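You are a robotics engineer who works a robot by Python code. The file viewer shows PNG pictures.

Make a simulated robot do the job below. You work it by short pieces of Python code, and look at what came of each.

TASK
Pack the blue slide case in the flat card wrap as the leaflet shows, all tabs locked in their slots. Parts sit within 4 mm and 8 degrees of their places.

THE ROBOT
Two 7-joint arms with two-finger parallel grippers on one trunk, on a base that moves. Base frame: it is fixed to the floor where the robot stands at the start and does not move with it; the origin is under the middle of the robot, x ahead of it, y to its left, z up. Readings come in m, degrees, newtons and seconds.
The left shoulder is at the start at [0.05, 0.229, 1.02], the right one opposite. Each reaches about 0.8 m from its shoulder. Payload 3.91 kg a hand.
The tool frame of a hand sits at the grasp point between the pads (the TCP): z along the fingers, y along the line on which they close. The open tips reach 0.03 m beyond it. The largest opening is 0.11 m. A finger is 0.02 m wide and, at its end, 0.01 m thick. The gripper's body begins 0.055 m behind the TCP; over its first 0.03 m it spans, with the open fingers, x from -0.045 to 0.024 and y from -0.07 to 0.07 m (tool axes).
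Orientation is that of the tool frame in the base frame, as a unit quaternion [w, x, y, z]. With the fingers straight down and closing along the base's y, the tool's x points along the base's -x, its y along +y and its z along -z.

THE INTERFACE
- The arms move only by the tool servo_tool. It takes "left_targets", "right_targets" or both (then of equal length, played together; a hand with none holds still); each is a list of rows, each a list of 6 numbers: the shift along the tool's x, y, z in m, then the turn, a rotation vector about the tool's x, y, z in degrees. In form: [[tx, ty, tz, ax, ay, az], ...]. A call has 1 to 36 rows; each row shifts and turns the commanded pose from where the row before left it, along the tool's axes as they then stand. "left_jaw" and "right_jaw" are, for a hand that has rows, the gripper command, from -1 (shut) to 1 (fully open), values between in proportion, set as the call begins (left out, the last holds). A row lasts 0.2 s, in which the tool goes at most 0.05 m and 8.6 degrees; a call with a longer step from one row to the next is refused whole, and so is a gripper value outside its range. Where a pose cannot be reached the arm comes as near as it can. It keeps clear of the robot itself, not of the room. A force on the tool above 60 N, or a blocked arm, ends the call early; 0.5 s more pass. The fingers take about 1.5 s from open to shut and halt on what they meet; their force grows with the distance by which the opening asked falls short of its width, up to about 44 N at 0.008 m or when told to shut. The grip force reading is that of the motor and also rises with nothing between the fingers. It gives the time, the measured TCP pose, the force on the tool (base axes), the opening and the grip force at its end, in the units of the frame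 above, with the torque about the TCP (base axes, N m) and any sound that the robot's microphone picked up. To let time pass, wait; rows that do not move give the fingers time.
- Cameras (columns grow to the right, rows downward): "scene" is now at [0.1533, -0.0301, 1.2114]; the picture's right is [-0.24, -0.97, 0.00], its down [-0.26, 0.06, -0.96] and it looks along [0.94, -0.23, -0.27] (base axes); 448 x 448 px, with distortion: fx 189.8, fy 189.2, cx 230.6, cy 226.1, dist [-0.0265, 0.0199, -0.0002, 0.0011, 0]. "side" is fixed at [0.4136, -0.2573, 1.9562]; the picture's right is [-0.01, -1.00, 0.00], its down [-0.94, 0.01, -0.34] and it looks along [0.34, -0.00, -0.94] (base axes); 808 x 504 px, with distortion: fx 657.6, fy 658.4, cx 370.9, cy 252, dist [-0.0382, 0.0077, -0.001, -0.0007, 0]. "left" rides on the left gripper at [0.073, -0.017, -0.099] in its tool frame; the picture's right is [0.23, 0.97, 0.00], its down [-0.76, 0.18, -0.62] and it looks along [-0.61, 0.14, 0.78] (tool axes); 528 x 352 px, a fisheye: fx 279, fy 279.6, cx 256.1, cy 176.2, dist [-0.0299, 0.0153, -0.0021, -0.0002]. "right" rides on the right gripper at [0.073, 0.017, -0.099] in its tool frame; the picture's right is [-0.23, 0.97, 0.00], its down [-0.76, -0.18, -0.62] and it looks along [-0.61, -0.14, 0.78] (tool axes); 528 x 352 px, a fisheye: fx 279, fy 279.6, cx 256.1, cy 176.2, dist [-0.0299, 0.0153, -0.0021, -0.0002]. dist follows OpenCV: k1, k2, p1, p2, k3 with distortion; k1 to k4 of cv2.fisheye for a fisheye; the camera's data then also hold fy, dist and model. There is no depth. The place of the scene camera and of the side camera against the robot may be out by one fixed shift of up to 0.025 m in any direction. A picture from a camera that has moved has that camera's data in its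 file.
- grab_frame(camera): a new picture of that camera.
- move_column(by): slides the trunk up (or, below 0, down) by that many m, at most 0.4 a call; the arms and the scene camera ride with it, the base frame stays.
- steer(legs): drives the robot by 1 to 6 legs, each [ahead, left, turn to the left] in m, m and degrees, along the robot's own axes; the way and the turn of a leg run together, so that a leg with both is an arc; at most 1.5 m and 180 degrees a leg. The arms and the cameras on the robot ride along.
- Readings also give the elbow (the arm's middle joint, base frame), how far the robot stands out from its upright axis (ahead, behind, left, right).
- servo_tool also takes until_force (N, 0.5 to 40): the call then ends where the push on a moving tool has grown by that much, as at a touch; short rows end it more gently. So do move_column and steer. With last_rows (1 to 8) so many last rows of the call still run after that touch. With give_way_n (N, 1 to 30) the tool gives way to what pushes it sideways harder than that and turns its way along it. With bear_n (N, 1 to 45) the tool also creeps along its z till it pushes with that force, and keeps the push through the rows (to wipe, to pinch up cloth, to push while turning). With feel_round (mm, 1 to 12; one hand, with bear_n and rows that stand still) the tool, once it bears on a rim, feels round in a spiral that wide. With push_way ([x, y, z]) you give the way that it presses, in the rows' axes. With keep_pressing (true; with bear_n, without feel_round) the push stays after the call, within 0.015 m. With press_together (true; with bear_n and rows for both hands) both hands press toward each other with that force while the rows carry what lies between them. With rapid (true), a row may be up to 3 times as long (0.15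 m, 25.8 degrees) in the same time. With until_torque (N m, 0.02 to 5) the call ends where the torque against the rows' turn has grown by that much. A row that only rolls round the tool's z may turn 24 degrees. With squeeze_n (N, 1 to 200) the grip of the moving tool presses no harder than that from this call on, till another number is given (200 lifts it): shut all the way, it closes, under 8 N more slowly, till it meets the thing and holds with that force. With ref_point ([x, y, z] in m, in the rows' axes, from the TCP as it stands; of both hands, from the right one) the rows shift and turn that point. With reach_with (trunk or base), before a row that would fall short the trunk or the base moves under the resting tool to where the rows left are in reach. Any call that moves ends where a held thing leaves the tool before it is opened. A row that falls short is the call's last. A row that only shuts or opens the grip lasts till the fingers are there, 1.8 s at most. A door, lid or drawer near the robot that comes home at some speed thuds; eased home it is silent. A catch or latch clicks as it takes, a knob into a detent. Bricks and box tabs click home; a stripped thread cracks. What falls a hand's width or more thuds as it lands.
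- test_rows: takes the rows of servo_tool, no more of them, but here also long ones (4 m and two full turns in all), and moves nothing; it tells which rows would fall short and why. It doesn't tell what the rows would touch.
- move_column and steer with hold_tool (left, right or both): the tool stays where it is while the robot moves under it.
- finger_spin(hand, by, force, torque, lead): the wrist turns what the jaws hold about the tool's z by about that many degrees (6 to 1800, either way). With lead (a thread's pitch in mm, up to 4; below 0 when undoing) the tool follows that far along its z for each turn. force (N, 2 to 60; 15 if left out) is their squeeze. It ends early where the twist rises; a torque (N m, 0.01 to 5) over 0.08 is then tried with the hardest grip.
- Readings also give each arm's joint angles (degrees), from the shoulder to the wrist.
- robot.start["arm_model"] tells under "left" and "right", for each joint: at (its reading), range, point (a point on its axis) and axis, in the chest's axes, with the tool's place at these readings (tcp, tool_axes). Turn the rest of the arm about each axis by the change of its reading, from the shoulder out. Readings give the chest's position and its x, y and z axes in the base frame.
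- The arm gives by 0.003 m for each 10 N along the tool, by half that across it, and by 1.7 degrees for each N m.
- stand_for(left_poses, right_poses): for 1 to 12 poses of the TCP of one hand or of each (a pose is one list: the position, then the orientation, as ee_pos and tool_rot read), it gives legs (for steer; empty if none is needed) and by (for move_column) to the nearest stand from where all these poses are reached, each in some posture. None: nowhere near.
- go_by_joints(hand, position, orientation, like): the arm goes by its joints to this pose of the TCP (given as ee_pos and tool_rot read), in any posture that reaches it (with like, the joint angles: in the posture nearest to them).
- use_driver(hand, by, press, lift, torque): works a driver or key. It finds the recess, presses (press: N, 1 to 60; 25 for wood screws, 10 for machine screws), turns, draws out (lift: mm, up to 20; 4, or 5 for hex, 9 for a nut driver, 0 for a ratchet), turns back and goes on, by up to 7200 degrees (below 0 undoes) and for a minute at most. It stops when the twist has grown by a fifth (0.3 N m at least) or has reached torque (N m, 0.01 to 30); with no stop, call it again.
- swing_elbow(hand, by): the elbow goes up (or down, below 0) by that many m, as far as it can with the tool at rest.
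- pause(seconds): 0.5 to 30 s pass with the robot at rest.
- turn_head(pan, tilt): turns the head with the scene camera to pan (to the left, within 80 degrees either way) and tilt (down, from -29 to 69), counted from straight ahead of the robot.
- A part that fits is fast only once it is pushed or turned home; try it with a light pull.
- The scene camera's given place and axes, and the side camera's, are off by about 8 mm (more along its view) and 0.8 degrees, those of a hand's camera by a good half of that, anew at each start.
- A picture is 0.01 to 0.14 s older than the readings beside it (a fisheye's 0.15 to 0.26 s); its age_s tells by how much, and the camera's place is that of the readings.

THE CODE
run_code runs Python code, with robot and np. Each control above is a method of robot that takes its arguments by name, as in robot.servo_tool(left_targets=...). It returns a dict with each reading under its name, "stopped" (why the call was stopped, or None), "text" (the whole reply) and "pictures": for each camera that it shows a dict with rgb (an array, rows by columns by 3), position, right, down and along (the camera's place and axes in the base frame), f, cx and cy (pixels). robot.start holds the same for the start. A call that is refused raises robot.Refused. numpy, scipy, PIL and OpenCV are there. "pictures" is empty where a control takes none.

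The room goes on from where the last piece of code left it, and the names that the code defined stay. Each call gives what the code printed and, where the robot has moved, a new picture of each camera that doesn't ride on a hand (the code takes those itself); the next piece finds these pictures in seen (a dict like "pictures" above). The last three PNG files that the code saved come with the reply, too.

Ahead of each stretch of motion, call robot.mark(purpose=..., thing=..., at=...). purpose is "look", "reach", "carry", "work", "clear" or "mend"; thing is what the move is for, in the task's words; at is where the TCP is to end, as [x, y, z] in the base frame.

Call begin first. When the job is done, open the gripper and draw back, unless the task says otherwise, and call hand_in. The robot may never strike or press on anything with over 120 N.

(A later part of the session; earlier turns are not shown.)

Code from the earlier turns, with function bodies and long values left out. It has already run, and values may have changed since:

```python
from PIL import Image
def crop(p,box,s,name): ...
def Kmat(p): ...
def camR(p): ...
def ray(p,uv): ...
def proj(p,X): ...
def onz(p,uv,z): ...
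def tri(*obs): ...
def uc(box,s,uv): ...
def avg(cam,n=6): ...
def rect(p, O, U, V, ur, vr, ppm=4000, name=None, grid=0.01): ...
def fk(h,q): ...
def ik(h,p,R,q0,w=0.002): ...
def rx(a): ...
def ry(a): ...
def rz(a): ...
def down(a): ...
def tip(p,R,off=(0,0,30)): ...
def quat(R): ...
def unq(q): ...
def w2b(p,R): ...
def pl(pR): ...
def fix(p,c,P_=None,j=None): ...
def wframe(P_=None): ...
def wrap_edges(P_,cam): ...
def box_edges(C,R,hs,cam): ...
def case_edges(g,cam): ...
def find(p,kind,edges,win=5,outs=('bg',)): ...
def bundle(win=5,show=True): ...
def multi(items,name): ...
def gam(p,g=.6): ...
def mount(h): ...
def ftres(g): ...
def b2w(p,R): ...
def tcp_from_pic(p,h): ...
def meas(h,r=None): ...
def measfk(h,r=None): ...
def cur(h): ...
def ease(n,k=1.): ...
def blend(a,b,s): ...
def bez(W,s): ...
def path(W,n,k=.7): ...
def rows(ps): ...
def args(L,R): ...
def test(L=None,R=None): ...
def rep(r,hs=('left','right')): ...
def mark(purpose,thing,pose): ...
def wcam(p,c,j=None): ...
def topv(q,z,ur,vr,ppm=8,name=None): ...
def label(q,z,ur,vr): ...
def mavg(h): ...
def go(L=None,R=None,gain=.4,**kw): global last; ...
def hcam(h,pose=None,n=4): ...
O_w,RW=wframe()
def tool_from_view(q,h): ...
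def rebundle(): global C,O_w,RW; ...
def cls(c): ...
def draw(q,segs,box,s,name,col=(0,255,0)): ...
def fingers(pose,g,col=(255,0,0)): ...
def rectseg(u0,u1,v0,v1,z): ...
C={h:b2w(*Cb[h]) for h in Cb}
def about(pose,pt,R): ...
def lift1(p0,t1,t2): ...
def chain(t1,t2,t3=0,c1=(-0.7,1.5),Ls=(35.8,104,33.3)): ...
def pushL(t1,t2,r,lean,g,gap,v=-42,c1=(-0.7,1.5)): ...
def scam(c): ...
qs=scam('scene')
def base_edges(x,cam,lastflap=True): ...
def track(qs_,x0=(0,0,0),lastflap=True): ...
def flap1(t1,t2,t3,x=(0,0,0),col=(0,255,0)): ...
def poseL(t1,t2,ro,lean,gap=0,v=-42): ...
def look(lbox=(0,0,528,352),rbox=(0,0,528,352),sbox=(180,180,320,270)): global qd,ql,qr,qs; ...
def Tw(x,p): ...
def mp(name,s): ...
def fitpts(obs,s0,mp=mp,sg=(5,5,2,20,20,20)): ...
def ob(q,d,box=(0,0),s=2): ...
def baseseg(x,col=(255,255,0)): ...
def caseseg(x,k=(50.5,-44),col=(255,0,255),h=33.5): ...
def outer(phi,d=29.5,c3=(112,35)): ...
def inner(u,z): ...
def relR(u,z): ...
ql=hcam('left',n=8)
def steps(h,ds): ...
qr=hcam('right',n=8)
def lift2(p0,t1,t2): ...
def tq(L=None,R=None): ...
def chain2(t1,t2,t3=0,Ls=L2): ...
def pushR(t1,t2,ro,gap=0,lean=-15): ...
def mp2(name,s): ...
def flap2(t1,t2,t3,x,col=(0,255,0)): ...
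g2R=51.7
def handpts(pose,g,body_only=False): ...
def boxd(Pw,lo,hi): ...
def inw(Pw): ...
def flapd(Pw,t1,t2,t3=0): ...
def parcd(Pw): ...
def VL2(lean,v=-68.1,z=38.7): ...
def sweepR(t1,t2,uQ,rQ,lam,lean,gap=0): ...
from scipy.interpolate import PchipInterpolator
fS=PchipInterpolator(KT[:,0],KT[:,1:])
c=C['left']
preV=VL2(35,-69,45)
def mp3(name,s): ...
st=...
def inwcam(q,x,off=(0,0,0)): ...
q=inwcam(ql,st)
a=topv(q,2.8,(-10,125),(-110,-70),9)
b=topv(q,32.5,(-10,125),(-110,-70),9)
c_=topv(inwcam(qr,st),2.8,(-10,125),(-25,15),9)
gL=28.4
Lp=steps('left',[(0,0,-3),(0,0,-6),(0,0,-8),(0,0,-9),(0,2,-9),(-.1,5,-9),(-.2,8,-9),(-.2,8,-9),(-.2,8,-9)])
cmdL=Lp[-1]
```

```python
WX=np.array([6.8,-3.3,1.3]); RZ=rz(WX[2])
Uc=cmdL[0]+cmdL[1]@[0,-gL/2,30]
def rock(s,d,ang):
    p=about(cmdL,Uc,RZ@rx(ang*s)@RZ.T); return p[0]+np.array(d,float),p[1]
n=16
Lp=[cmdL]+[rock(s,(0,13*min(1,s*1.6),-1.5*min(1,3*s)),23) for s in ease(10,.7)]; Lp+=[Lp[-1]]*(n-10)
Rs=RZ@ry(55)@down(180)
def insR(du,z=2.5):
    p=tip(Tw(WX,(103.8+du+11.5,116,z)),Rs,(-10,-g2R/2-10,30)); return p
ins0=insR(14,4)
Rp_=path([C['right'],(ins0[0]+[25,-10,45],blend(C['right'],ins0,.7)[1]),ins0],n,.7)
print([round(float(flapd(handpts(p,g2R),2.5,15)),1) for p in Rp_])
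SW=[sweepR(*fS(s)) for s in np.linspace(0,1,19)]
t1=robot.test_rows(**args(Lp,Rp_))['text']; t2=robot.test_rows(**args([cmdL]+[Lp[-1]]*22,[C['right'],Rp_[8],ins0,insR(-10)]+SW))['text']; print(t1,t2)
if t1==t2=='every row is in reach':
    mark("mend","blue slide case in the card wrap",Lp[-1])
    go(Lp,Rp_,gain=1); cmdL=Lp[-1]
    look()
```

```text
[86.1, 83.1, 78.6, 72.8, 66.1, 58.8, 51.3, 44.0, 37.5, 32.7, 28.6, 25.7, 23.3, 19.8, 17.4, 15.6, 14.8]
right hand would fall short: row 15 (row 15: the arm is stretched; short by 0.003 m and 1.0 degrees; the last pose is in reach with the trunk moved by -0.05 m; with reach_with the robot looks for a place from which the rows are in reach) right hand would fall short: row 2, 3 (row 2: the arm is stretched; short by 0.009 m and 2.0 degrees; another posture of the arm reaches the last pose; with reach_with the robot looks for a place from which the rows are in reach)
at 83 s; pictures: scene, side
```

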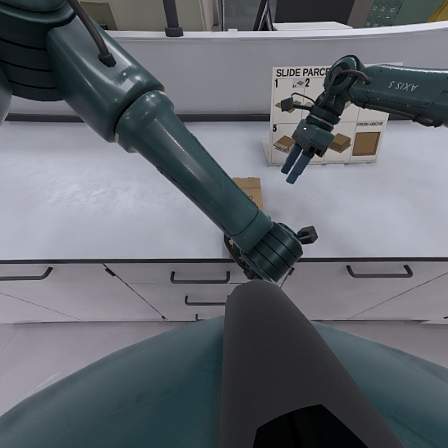

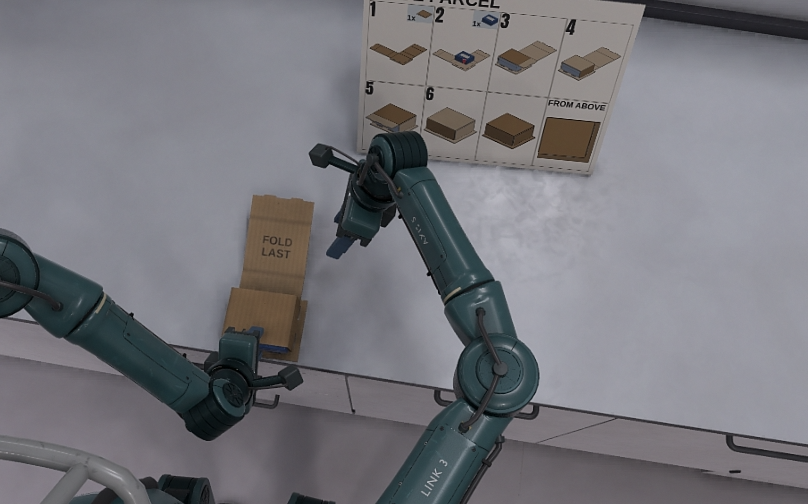

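```python
def sweepR(t1,t2,uQ,rQ,lam,lean,yaw,gap=0):
    R=rx(lean)@rz(yaw)@ry(lam)@down(180); a=t1+t2; c2=np.array([0,*chain2(t1,t2)[1]]); A=rx(a)
    p=c2+A@[uQ,rQ,0]-R@[0,-g2R/2-10,30]
    F=np.array([(x,-g2R/2-t,z) for x in(-10,10) for t in(0,10) for z in np.arange(30,0,-.5)])
    Q=(p+F@R.T-c2)@A; Q=Q[Q[:,0]<=103.8]
    p=p-A[:,2]*(Q[:,2].max()+1.5+gap)
    return Tw(WX,p),rz(WX[2])@R
KT=np.array([[0,6,18,88,73,55,0,-10],[.36,38,36,86,60,55,-13,-3],[.55,60,37,77,56,38,-15,0],[.8,85,40,56,53,8,-15,0],[1,90,52,52,52,0,-15,0]])
fS=PchipInterpolator(KT[:,0],KT[:,1:]); SW=[sweepR(*fS(s)) for s in np.linspace(0,1,19)]
def insR(du,z=2.5): return tip(Tw(WX,(103.8+du+11.3,116,z)),rz(WX[2]-10)@ry(55)@down(180),(-10,-g2R/2-10,30))
ins0=insR(14,4)
Rp_=path([C['right'],(ins0[0]+[25,-10,45],blend(C['right'],ins0,.7)[1]),ins0],n,.7)
print([round(float(flapd(handpts(p,g2R),2.5,15)),1) for p in Rp_+[insR(-8)]])
t1=robot.test_rows(**args(Lp,Rp_))['text']; t2=robot.test_rows(**args([cmdL]+[Lp[-1]]*22,[C['right'],Rp_[8],ins0,insR(-10)]+SW))['text']; print(t1,t2)
if t1==t2=='every row is in reach':
    mark("mend","blue slide case in the card wrap",Lp[-1])
    go(Lp,Rp_,gain=1); cmdL=Lp[-1]
    look()
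```

```text
[86.1, 83.4, 79.4, 74.3, 68.4, 62.2, 56.0, 50.1, 45.2, 40.9, 36.7, 30.1, 24.5, 20.2, 17.5, 15.7, 15.0, 0.9]
every row is in reach every row is in reach
t 86.2 stopped None
  left tcp [  62.5 -103.4   40.9] err [ 1.1 -0.4  2.3  0.7 -0.2 -0.2] F [-0.76 -1.97 10.4 ] T [0.32 0.07 0.08] gap 0.029 grip 4.0 q [95.4, -14.8, -130.9, 112.8, -143.5, 95.0, 55.5]
  right tcp [157.  148.4  30.1] err [-0.3  0.2  0.7 -0.1 -0.2  0.1] F [-0.25  0.26 -0.2 ] T [-0.01 -0.   -0.01] gap 0.0517 grip 0.0 q [67.0, 25.5, -76.3, 39.5, -48.7, 63.8, -88.6]
at 86 s; pictures: scene, side, l.png, r.png, sc.png
```

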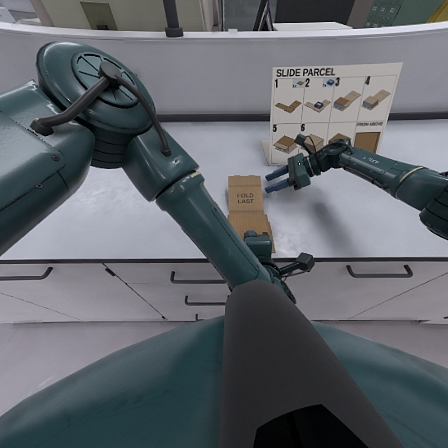

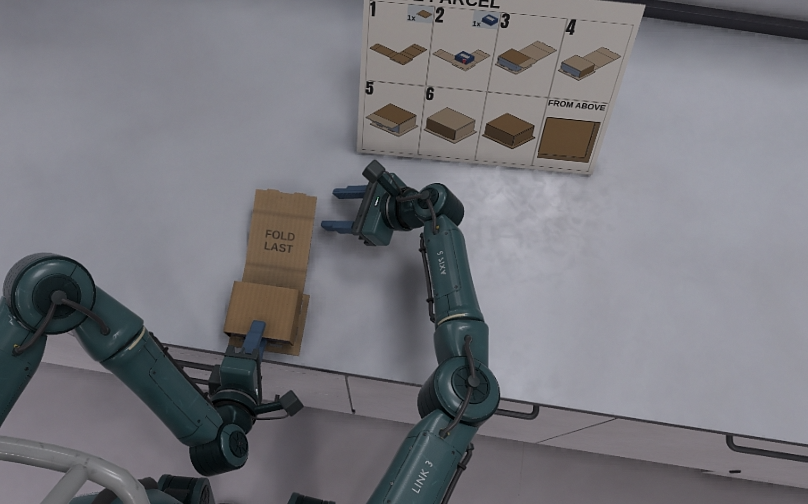

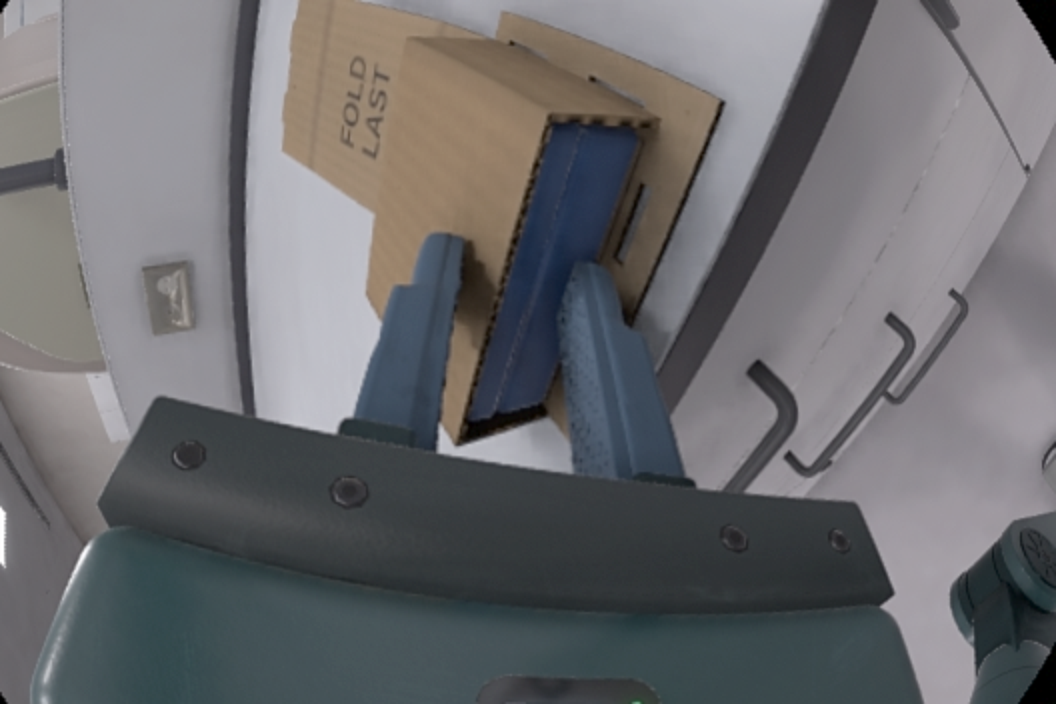

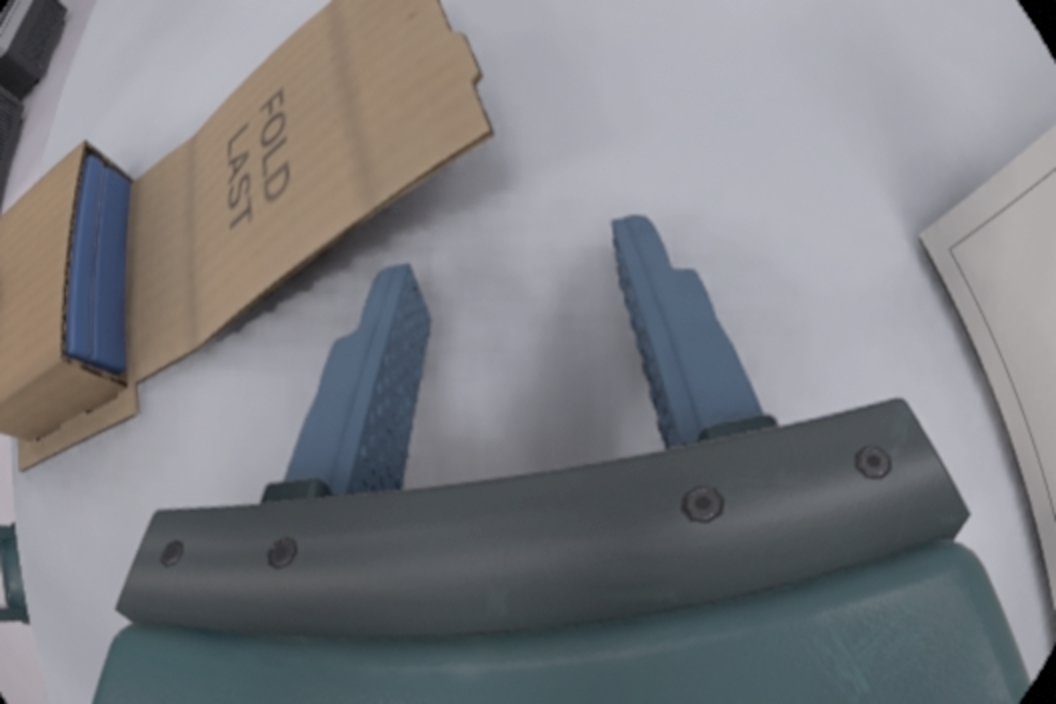

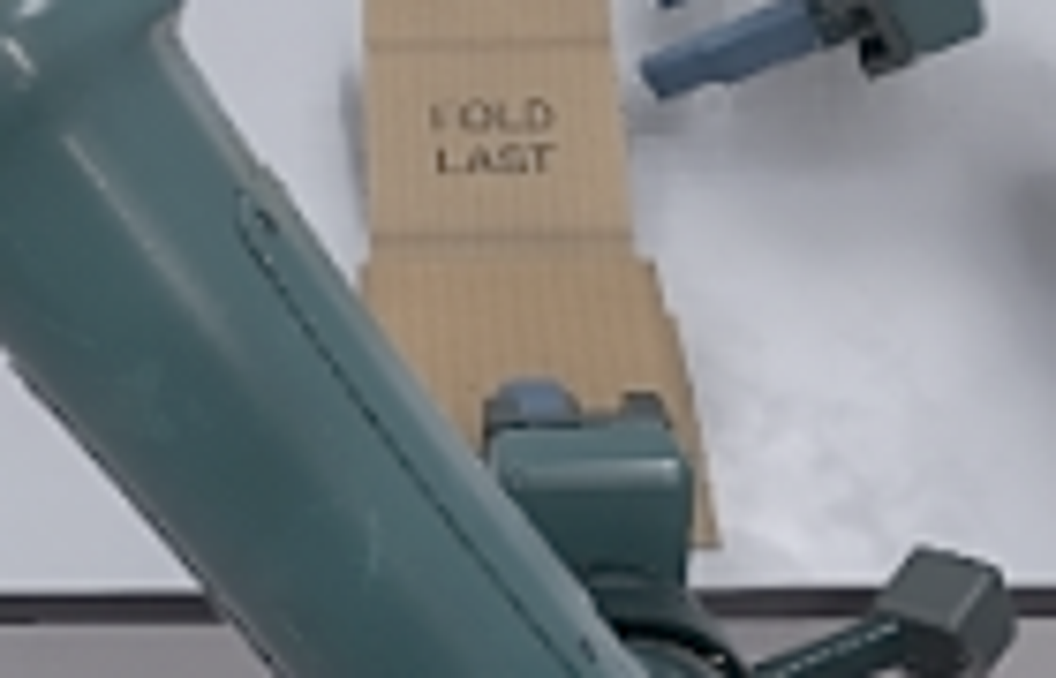

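```python
st=fitpts(ob(ql,dict(bNR=(722,101),bFR=(502,12),sFR=(406,37),sNR=(548,114),sFL=(365,293),sNL=(456,447),eLi=(282,151)))+ob(qr,dict(eRi=(494,131),bFR=(137,413),bNR=(21,470),sFL=(85,140),sFR=(60,358),c2Ri=(199,344),c2Li=(191,137))),np.r_[WX,2.5,15,0],mp3,(20,20,10,20,20,3))
a=topv(inwcam(ql,st),2.8,(-10,125),(-110,-70),9); c_=topv(inwcam(qr,st),2.8,(-10,125),(-25,15),9)
Image.fromarray(np.vstack([a,c_])).save('top.png')
WX=st[:3].copy(); print(inw(C['left'][0]+C['left'][1]@[0,14.5,30]),inw(C['left'][0]+C['left'][1]@[0,-14.5,30]),inw(C['left'][0]+C['left'][1]@[0,24.5,30]))
print([round(float(flapd(handpts(insR(d),g2R),*st[3:5])),1) for d in(10,5,0,-4,-8,-12)])
```

```text
[ 8.8 -5.   0.9  3.5 14.1 -0.3  1.2  0.5  0.9 -1.3 -0.5  1.2] res [-0.9  0.3 -0.3 -0.3 -0.  -1.1  0.2 -2.1  0.5  1.7 -0.   0.3  0.5  0.5 -0.4  0.1  0.3 -0.9 -0.9 -0.2  0.3 -1.   0.   1.2 -1.2  1.1  1.9 -1.1]
[ 52.0885 -81.1487  12.9004] [ 51.8403 -66.1055  37.6923] [ 52.1741 -86.336    4.3514]
[12.5, 9.0, 6.1, 3.7, 1.6, 0.1]
at 86 s; pictures: top.png
```

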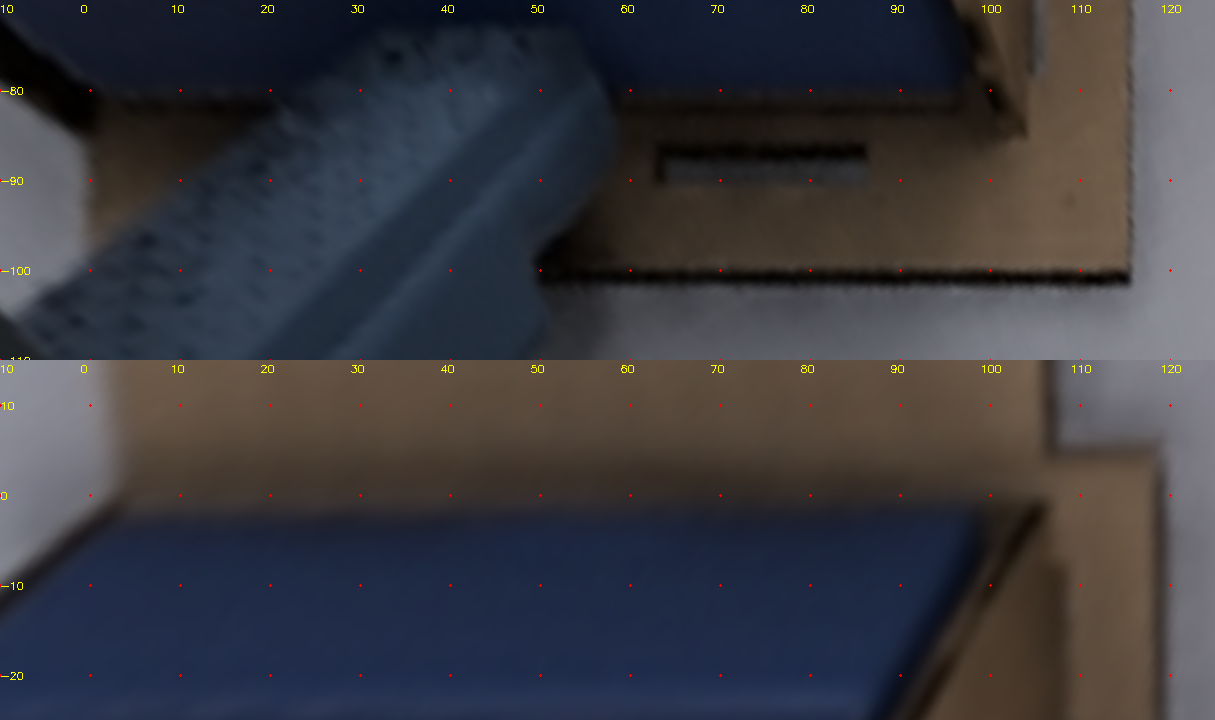

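```python
SW=[sweepR(*fS(s)) for s in np.r_[0,ease(21,.45)]]
Rp_=[C['right'],insR(8,2.7),insR(0,2.3),insR(-8,2.5)]+SW
test(R=Rp_)
mark("work","FOLD LAST flap of the card wrap",SW[-1])
go(R=Rp_,gain=.7)
look()
```

```text
right_targets 25 max step 0.0143 7.9
every row is in reach
t 91.4 stopped None
  left tcp [  61.9 -102.6   40.9] err None F [-1.82 -0.02  9.6 ] T [0.31 0.08 0.09] gap 0.0291 grip 3.6 q [95.4, -14.8, -131.0, 112.7, -143.6, 95.0, 55.5]
  right tcp [60.2 -0.  91.9] err [-0.6 -0.  -1.5  0.1  0.  -0.1] F [0.29 0.66 1.2 ] T [-0.02 -0.02  0.02] gap 0.0515 grip 0.0 q [92.3, 13.6, -103.2, 72.2, -71.3, 86.9, -34.1]
at 91 s; pictures: scene, side, l.png, r.png, sc.png
```

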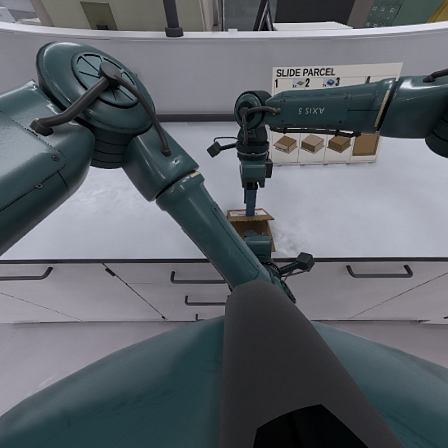

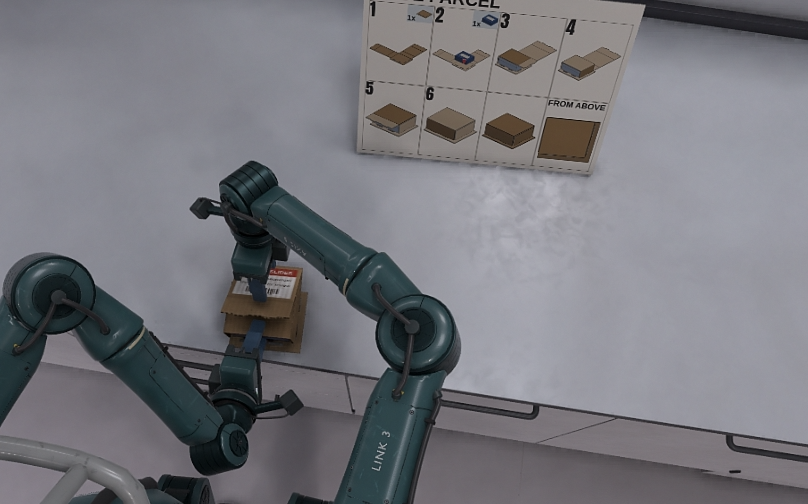

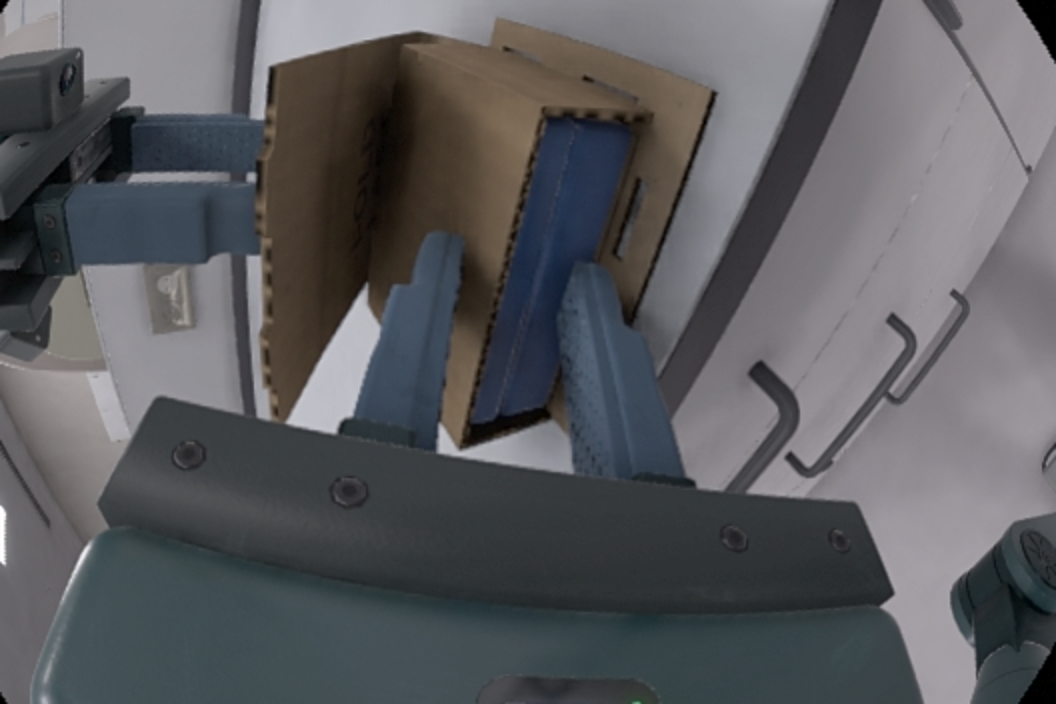

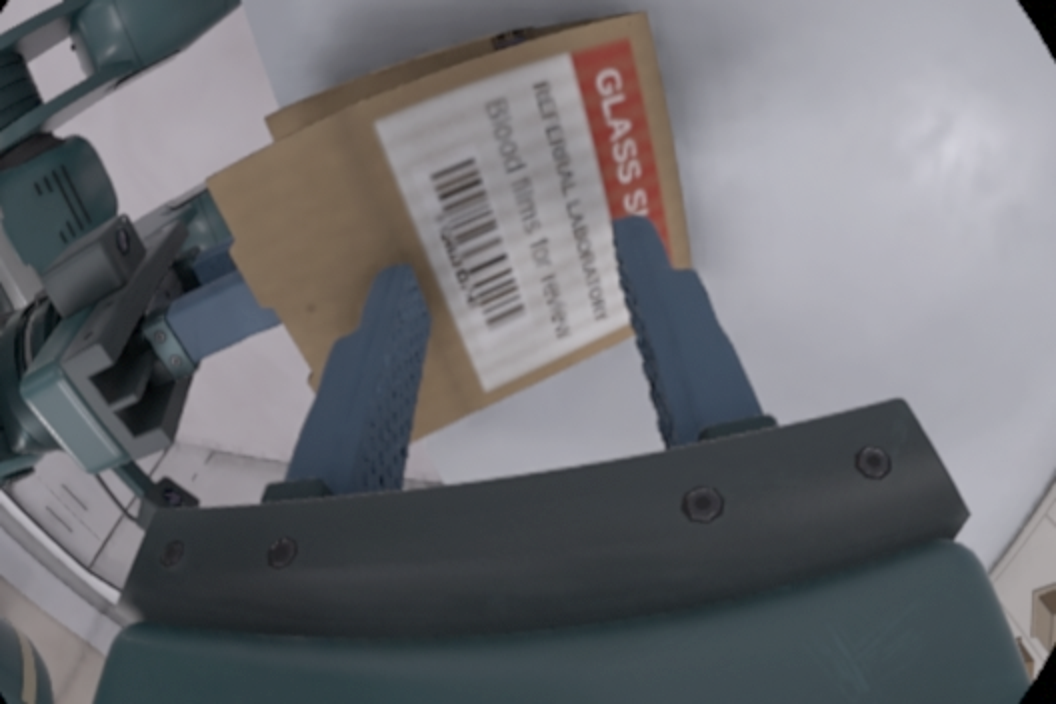

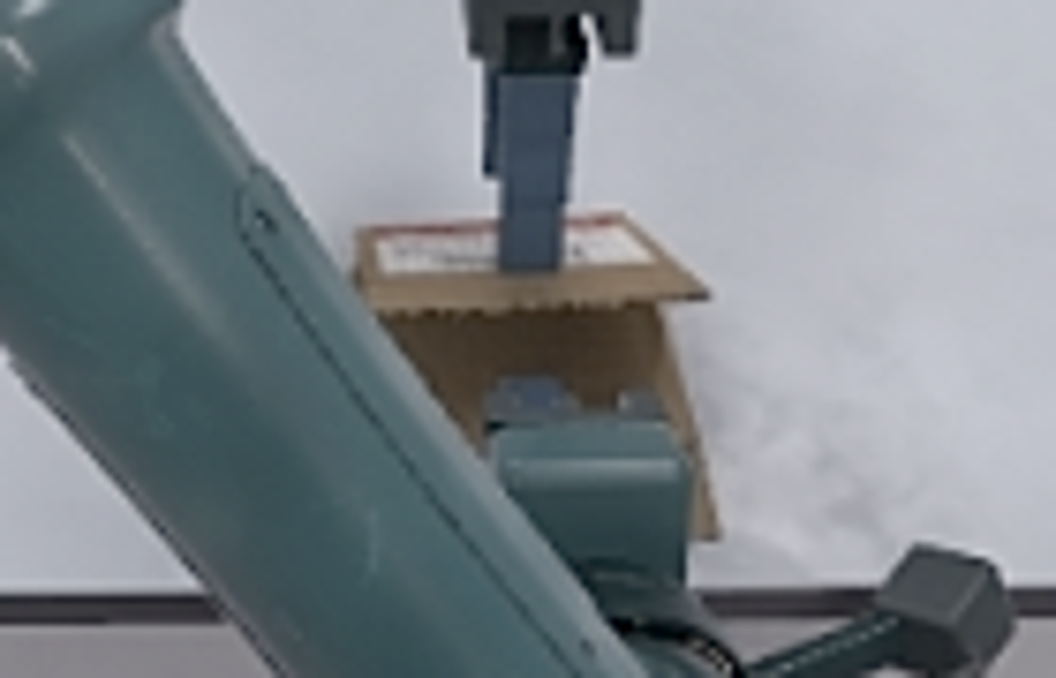

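```python
C['left']=mavg('left'); ql=hcam('left')
st=fitpts(ob(ql,dict(bNR=(714,91),bFR=(497,18),sNR=(541,107),sNL=(462,450),eRi=(276,68),eLi=(279,425)))+ob(qr,dict(c2L=(645,12),eL=(204,180),bNL=(265,117))),np.r_[WX,90,55,0],mp3,(20,20,10,20,20,3))
WX=st[:3].copy(); print(chain2(*st[3:6]))
print('right outer',inw(C['right'][0]+C['right'][1]@[0,-g2R/2-10,30]),'B',inw(C['right'][0]+C['right'][1]@[0,g2R/2,30]))
draw(qr,flap2(*st[3:6],WX)+baseseg(WX),(80,0,380,240),4,'r.png'); topv(inwcam(ql,st),2.8,(-10,125),(-110,-70),9,'top.png');
```

```text
[  5.5  -8.4   3.4  14.2 126.7  -0.1   1.6  -1.    0.5  -1.5   1.1  -2. ] res [-0.1  1.2 -0.5  0.   1.  -1.2 -1.5  1.2  0.6 -0.4 -0.8  0.  -0.2 -0.5  0.   0.4 10.7 -5.6]
[array([1.8, 1.5]), array([39.6148, 11.0416]), array([-29.8364,  67.4932]), array([-58.6679,  91.0003])]
right outer [ 53.3274 -37.2355  72.6164] B [55.9376 22.3234 56.7162]
at 91 s; pictures: r.png, top.png
```

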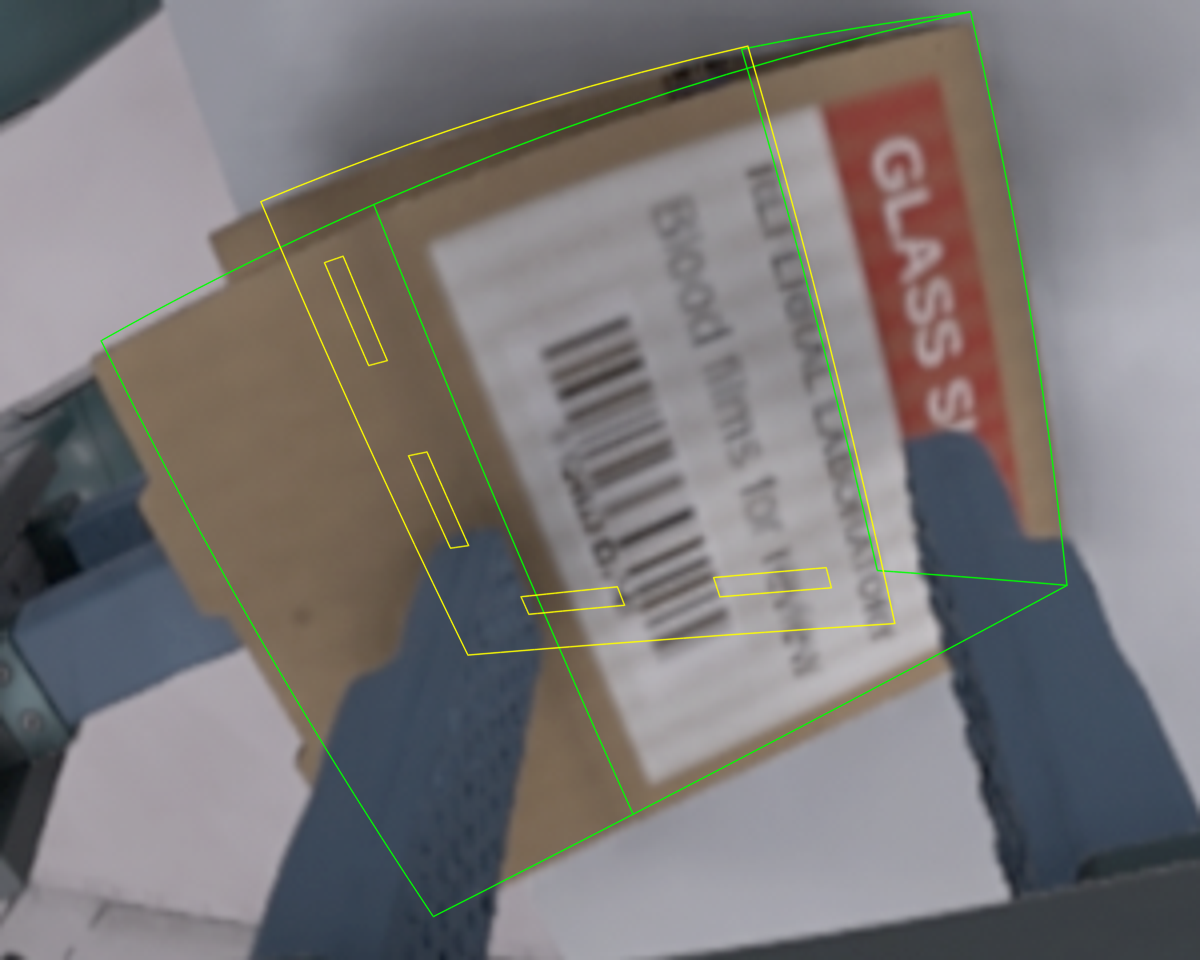

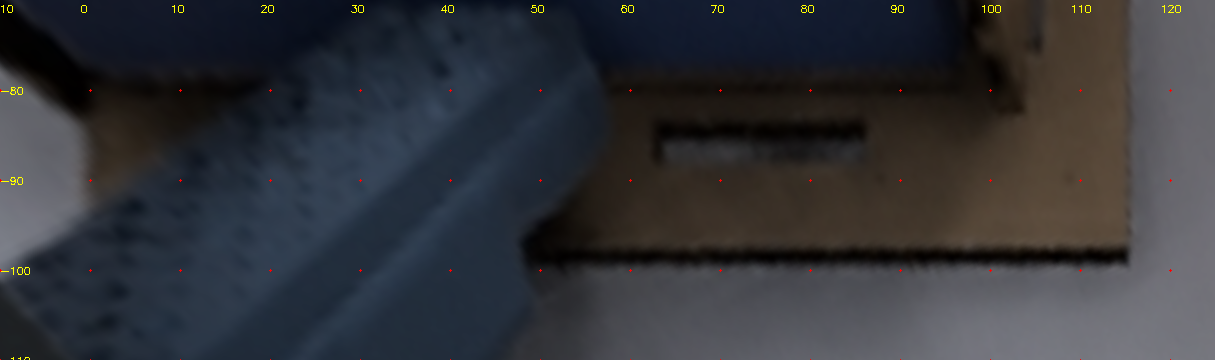

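```python
qd=wcam(avg('side',8),'side'); draw(qd,[],(210,250,320,360),10,'sc.png'); draw(hcam('left',n=8),[],(110,0,330,230),5,'l.png'); draw(hcam('right',n=8),[],(200,0,360,90),8,'r.png');
```

```text
at 91 s; pictures: sc.png, l.png, r.png
```

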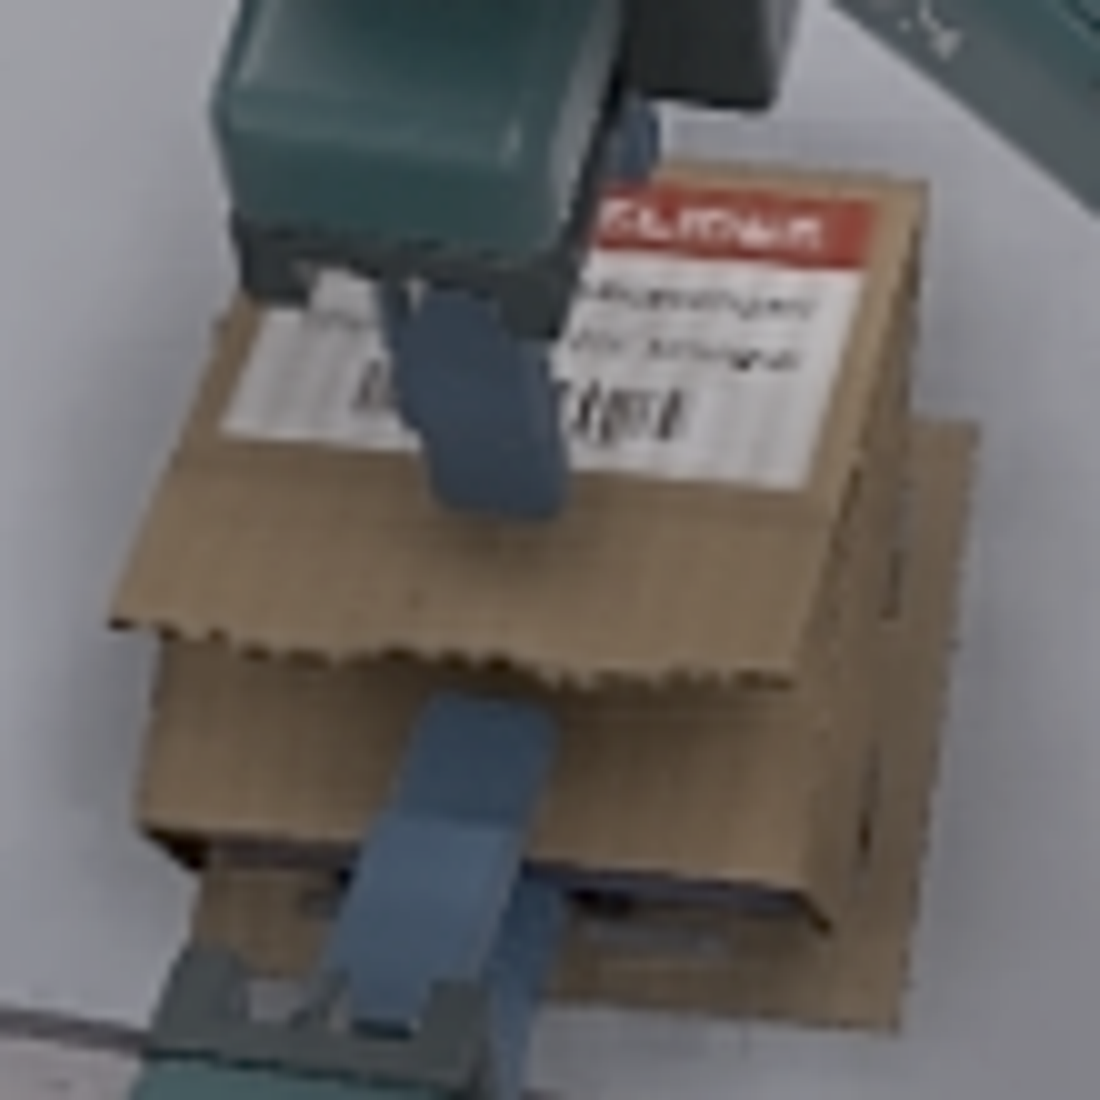

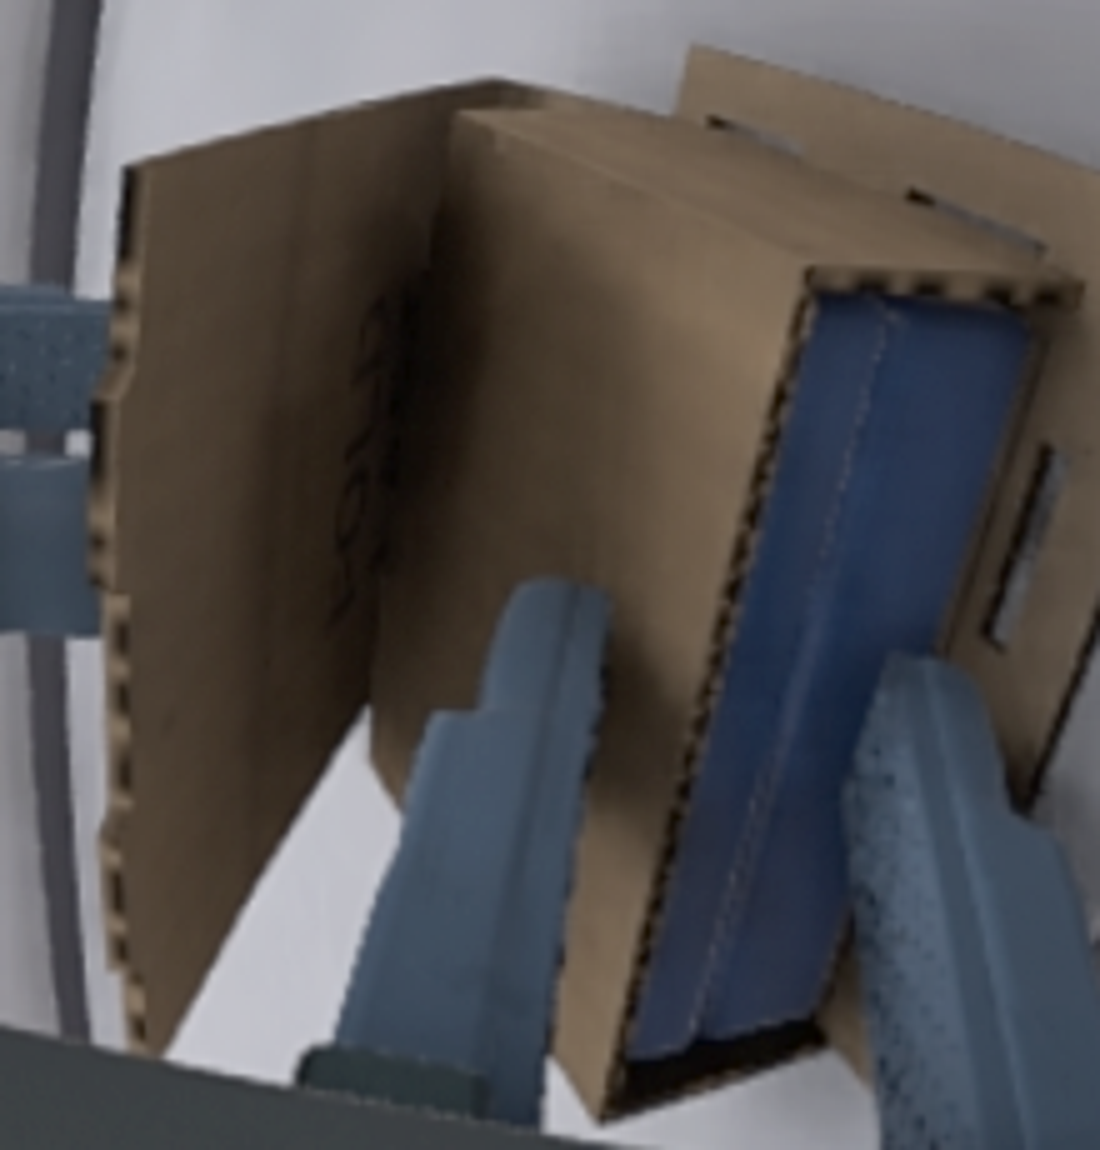

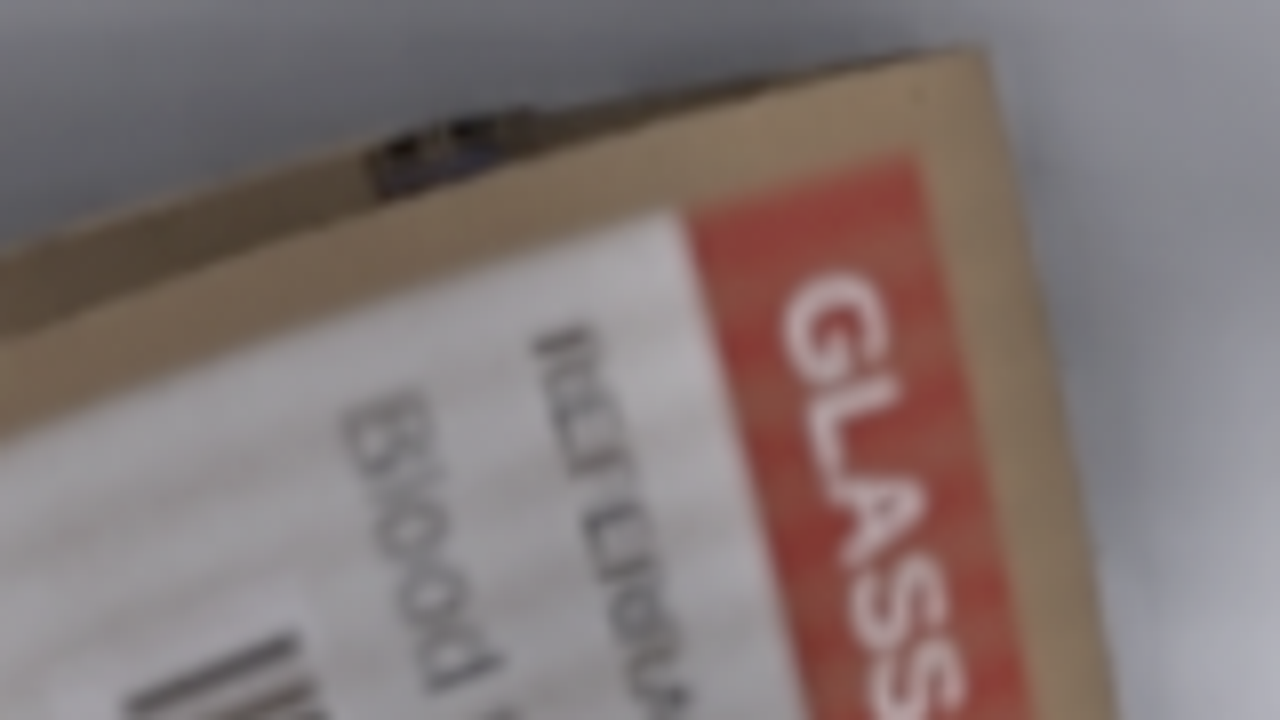

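```python
st=fitpts(ob(ql,dict(bNR=(714,91)))+ob(ql,dict(bFR=(692,43),sNR=(806,267),sNL=(598,1122),sFR=(455,110),sFL=(368,762),eRi=(142,163),eLi=(150,1070),c2R=(497,76)),(110,0),5)
 +ob(qr,dict(c2L=(646,11),eL=(204,180),sNL=(265,117)))+ob(qd,dict(c2R=(930,183),eR=(790,680),eL=(108,618),bFR=(980,425),bNR=(900,1033),sNL=(138,825),sNR=(797,885)),(210,250),10),np.r_[WX,15,125,0],mp3,(20,20,10,20,20,20))
WX=st[:3].copy(); print(chain2(*st[3:6]))
print('right outer',inw(C['right'][0]+C['right'][1]@[0,-g2R/2-10,30]),'B',inw(C['right'][0]+C['right'][1]@[0,g2R/2,30]))
print('left lower',inw(C['left'][0]+C['left'][1]@[0,14.5,30]),'upper',inw(C['left'][0]+C['left'][1]@[0,-14.5,30]))
print('gap lid-sleeve edge',flapd(np.array([Tw(WX,(50,-1,38.7))]),*st[3:6]))
```

```text
[  5.7  -6.9   3.4  21.4 117.6  13.3   1.3  -0.2   0.7  -1.1   0.3   0.5  -0.1  -0.1   0.1] res [-0.5 -0.2 -0.2 -0.1  0.3 -2.5  0.1  0.6  0.3 -1.6  0.2 -0.4  0.6  1.  -0.8  1.4 -0.5  0.1  0.4 -0.   0.  -0.3 -0.9  0.3 -0.   0.2  0.2 -1.7 -0.5 -2.4  0.2
  0.1 -0.2  0.5 -0.6  0.   1.   0.9]
[array([1.8, 1.5]), array([38.116 , 15.7179]), array([-29.3736,  74.5007]), array([-62.3027,  91.807 ])]
right outer [ 53.0084 -38.736   72.6164] B [55.6602 20.821  56.7162]
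left lower [ 51.0763 -80.7357  12.9499] upper [ 51.4542 -65.748   37.7738]
gap lid-sleeve edge 6.8608287285689755
at 91 s; pictures: none, as the robot has not moved
```

```python
r=robot.pause(seconds=1.0)
for h in('left','right'): print(h,RW.T@r.get(h+'_mean force',r[h+'_ft_force']),RW.T@r[h+'_torque'])
last=r
```

```text
left [-1.8325 -0.4315  9.27  ] [0.2953 0.0531 0.03  ]
right [0.5828 0.8263 0.13  ] [ 0.0152 -0.0278 -0.01  ]
at 92 s; pictures: scene, side
```

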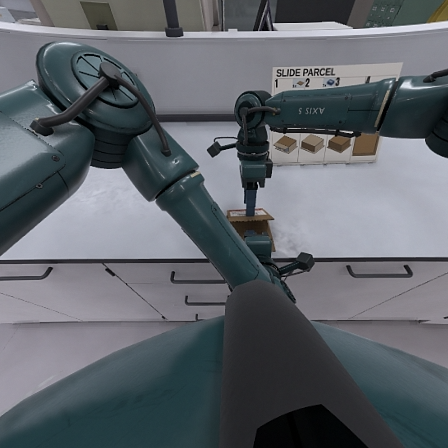

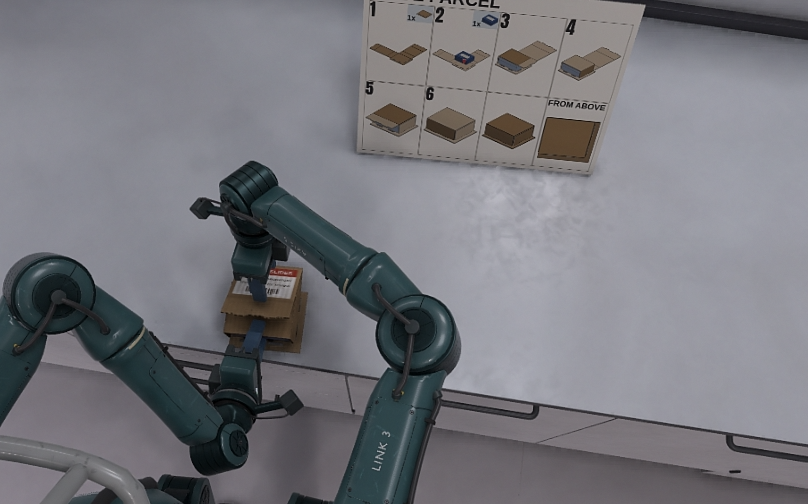

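```python
Ls_=lambda uv:(ql,uc((110,0),5,uv)); Ds=lambda uv:(qd,uc((210,250),10,uv)); Rs_=lambda uv:(qr,uc((0,0),2,uv)); Ss=lambda uv:(qs,uc((180,180),1056/140,uv))
for n_,o in dict(c2R=(Ls_((497,76)),Ds((930,183))),c2Rs=(Ss((622,213)),Ds((930,183))),c2L=(Rs_((646,11)),Ss((357,228))),eR=(Ls_((125,165)),Ds((792,675))),eRs=(Ls_((125,165)),Ss((712,296))),eL=(Ls_((135,1070)),Rs_((204,180)),Ds((108,618))),
   labNL=(Rs_((374,121)),Ds((220,433))),labNR=(Rs_((485,392)),Ds((803,490))),sNL=(Ls_((598,1122)),Rs_((265,117)),Ds((138,825))),sNR=(Ls_((806,267)),Ds((797,885))),bFR=(Ls_((692,43)),Ds((980,425)))).items():
    X,e=tri(*o); print(n_,inw(X*1000).round(1),e)
def onu(q,uv,u):
    o,d=ray(inwcam(q,WX),uv); return ((o+d*(u/1000-o[0])/d[0])*1000).round(1)
print('left edge from left cam',[onu(*Ls_(p),0) for p in((160,1055),(200,978),(250,885),(300,808),(365,707))])
print(inwcam(ql,WX)['position'],inwcam(qr,WX)['position'])
draw(ql,flap2(*st[3:6],WX)+fingers(C['right'],g2R),(60,0,280,230),5,'l.png');
```

```text
c2R [103.1  39.9  15.3] [0.0005, 0.0005]
c2Rs [104.2  39.3  16.1] [0.0005, 0.0005]
c2L [ 1.  38.4 15.3] [0.0001, 0.0001]
eR [103.4 -63.1  91.6] [0.0005, 0.0005]
eRs [103.9 -68.3  92.5] [0.0002, 0.0002]
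eL [  1.4 -64.3  91.1] [0.0005, 0.0003, 0.0006]
labNL [  6.8 -27.6  65.1] [0.0003, 0.0003]
labNR [ 98.1 -27.3  65.9] [0.0005, 0.0005]
sNL [ -2.1 -84.8  38.4] [0.0008, 0.0006, 0.0002]
sNR [101.  -83.2  36.7] [0.0004, 0.0004]
bFR [115.2   3.5   1.6] [0.0004, 0.0004]
left edge from left cam [array([  0. , -60.8,  87.5]), array([  0. , -48.8,  79. ]), array([  0. , -32.2,  67.3]), array([  0. , -16.4,  55. ]), array([ 0. ,  9. , 35.7])]
[ 0.1227 -0.1806  0.1102] [-0.0155  0.0478  0.1832]
at 92 s; pictures: l.png
```

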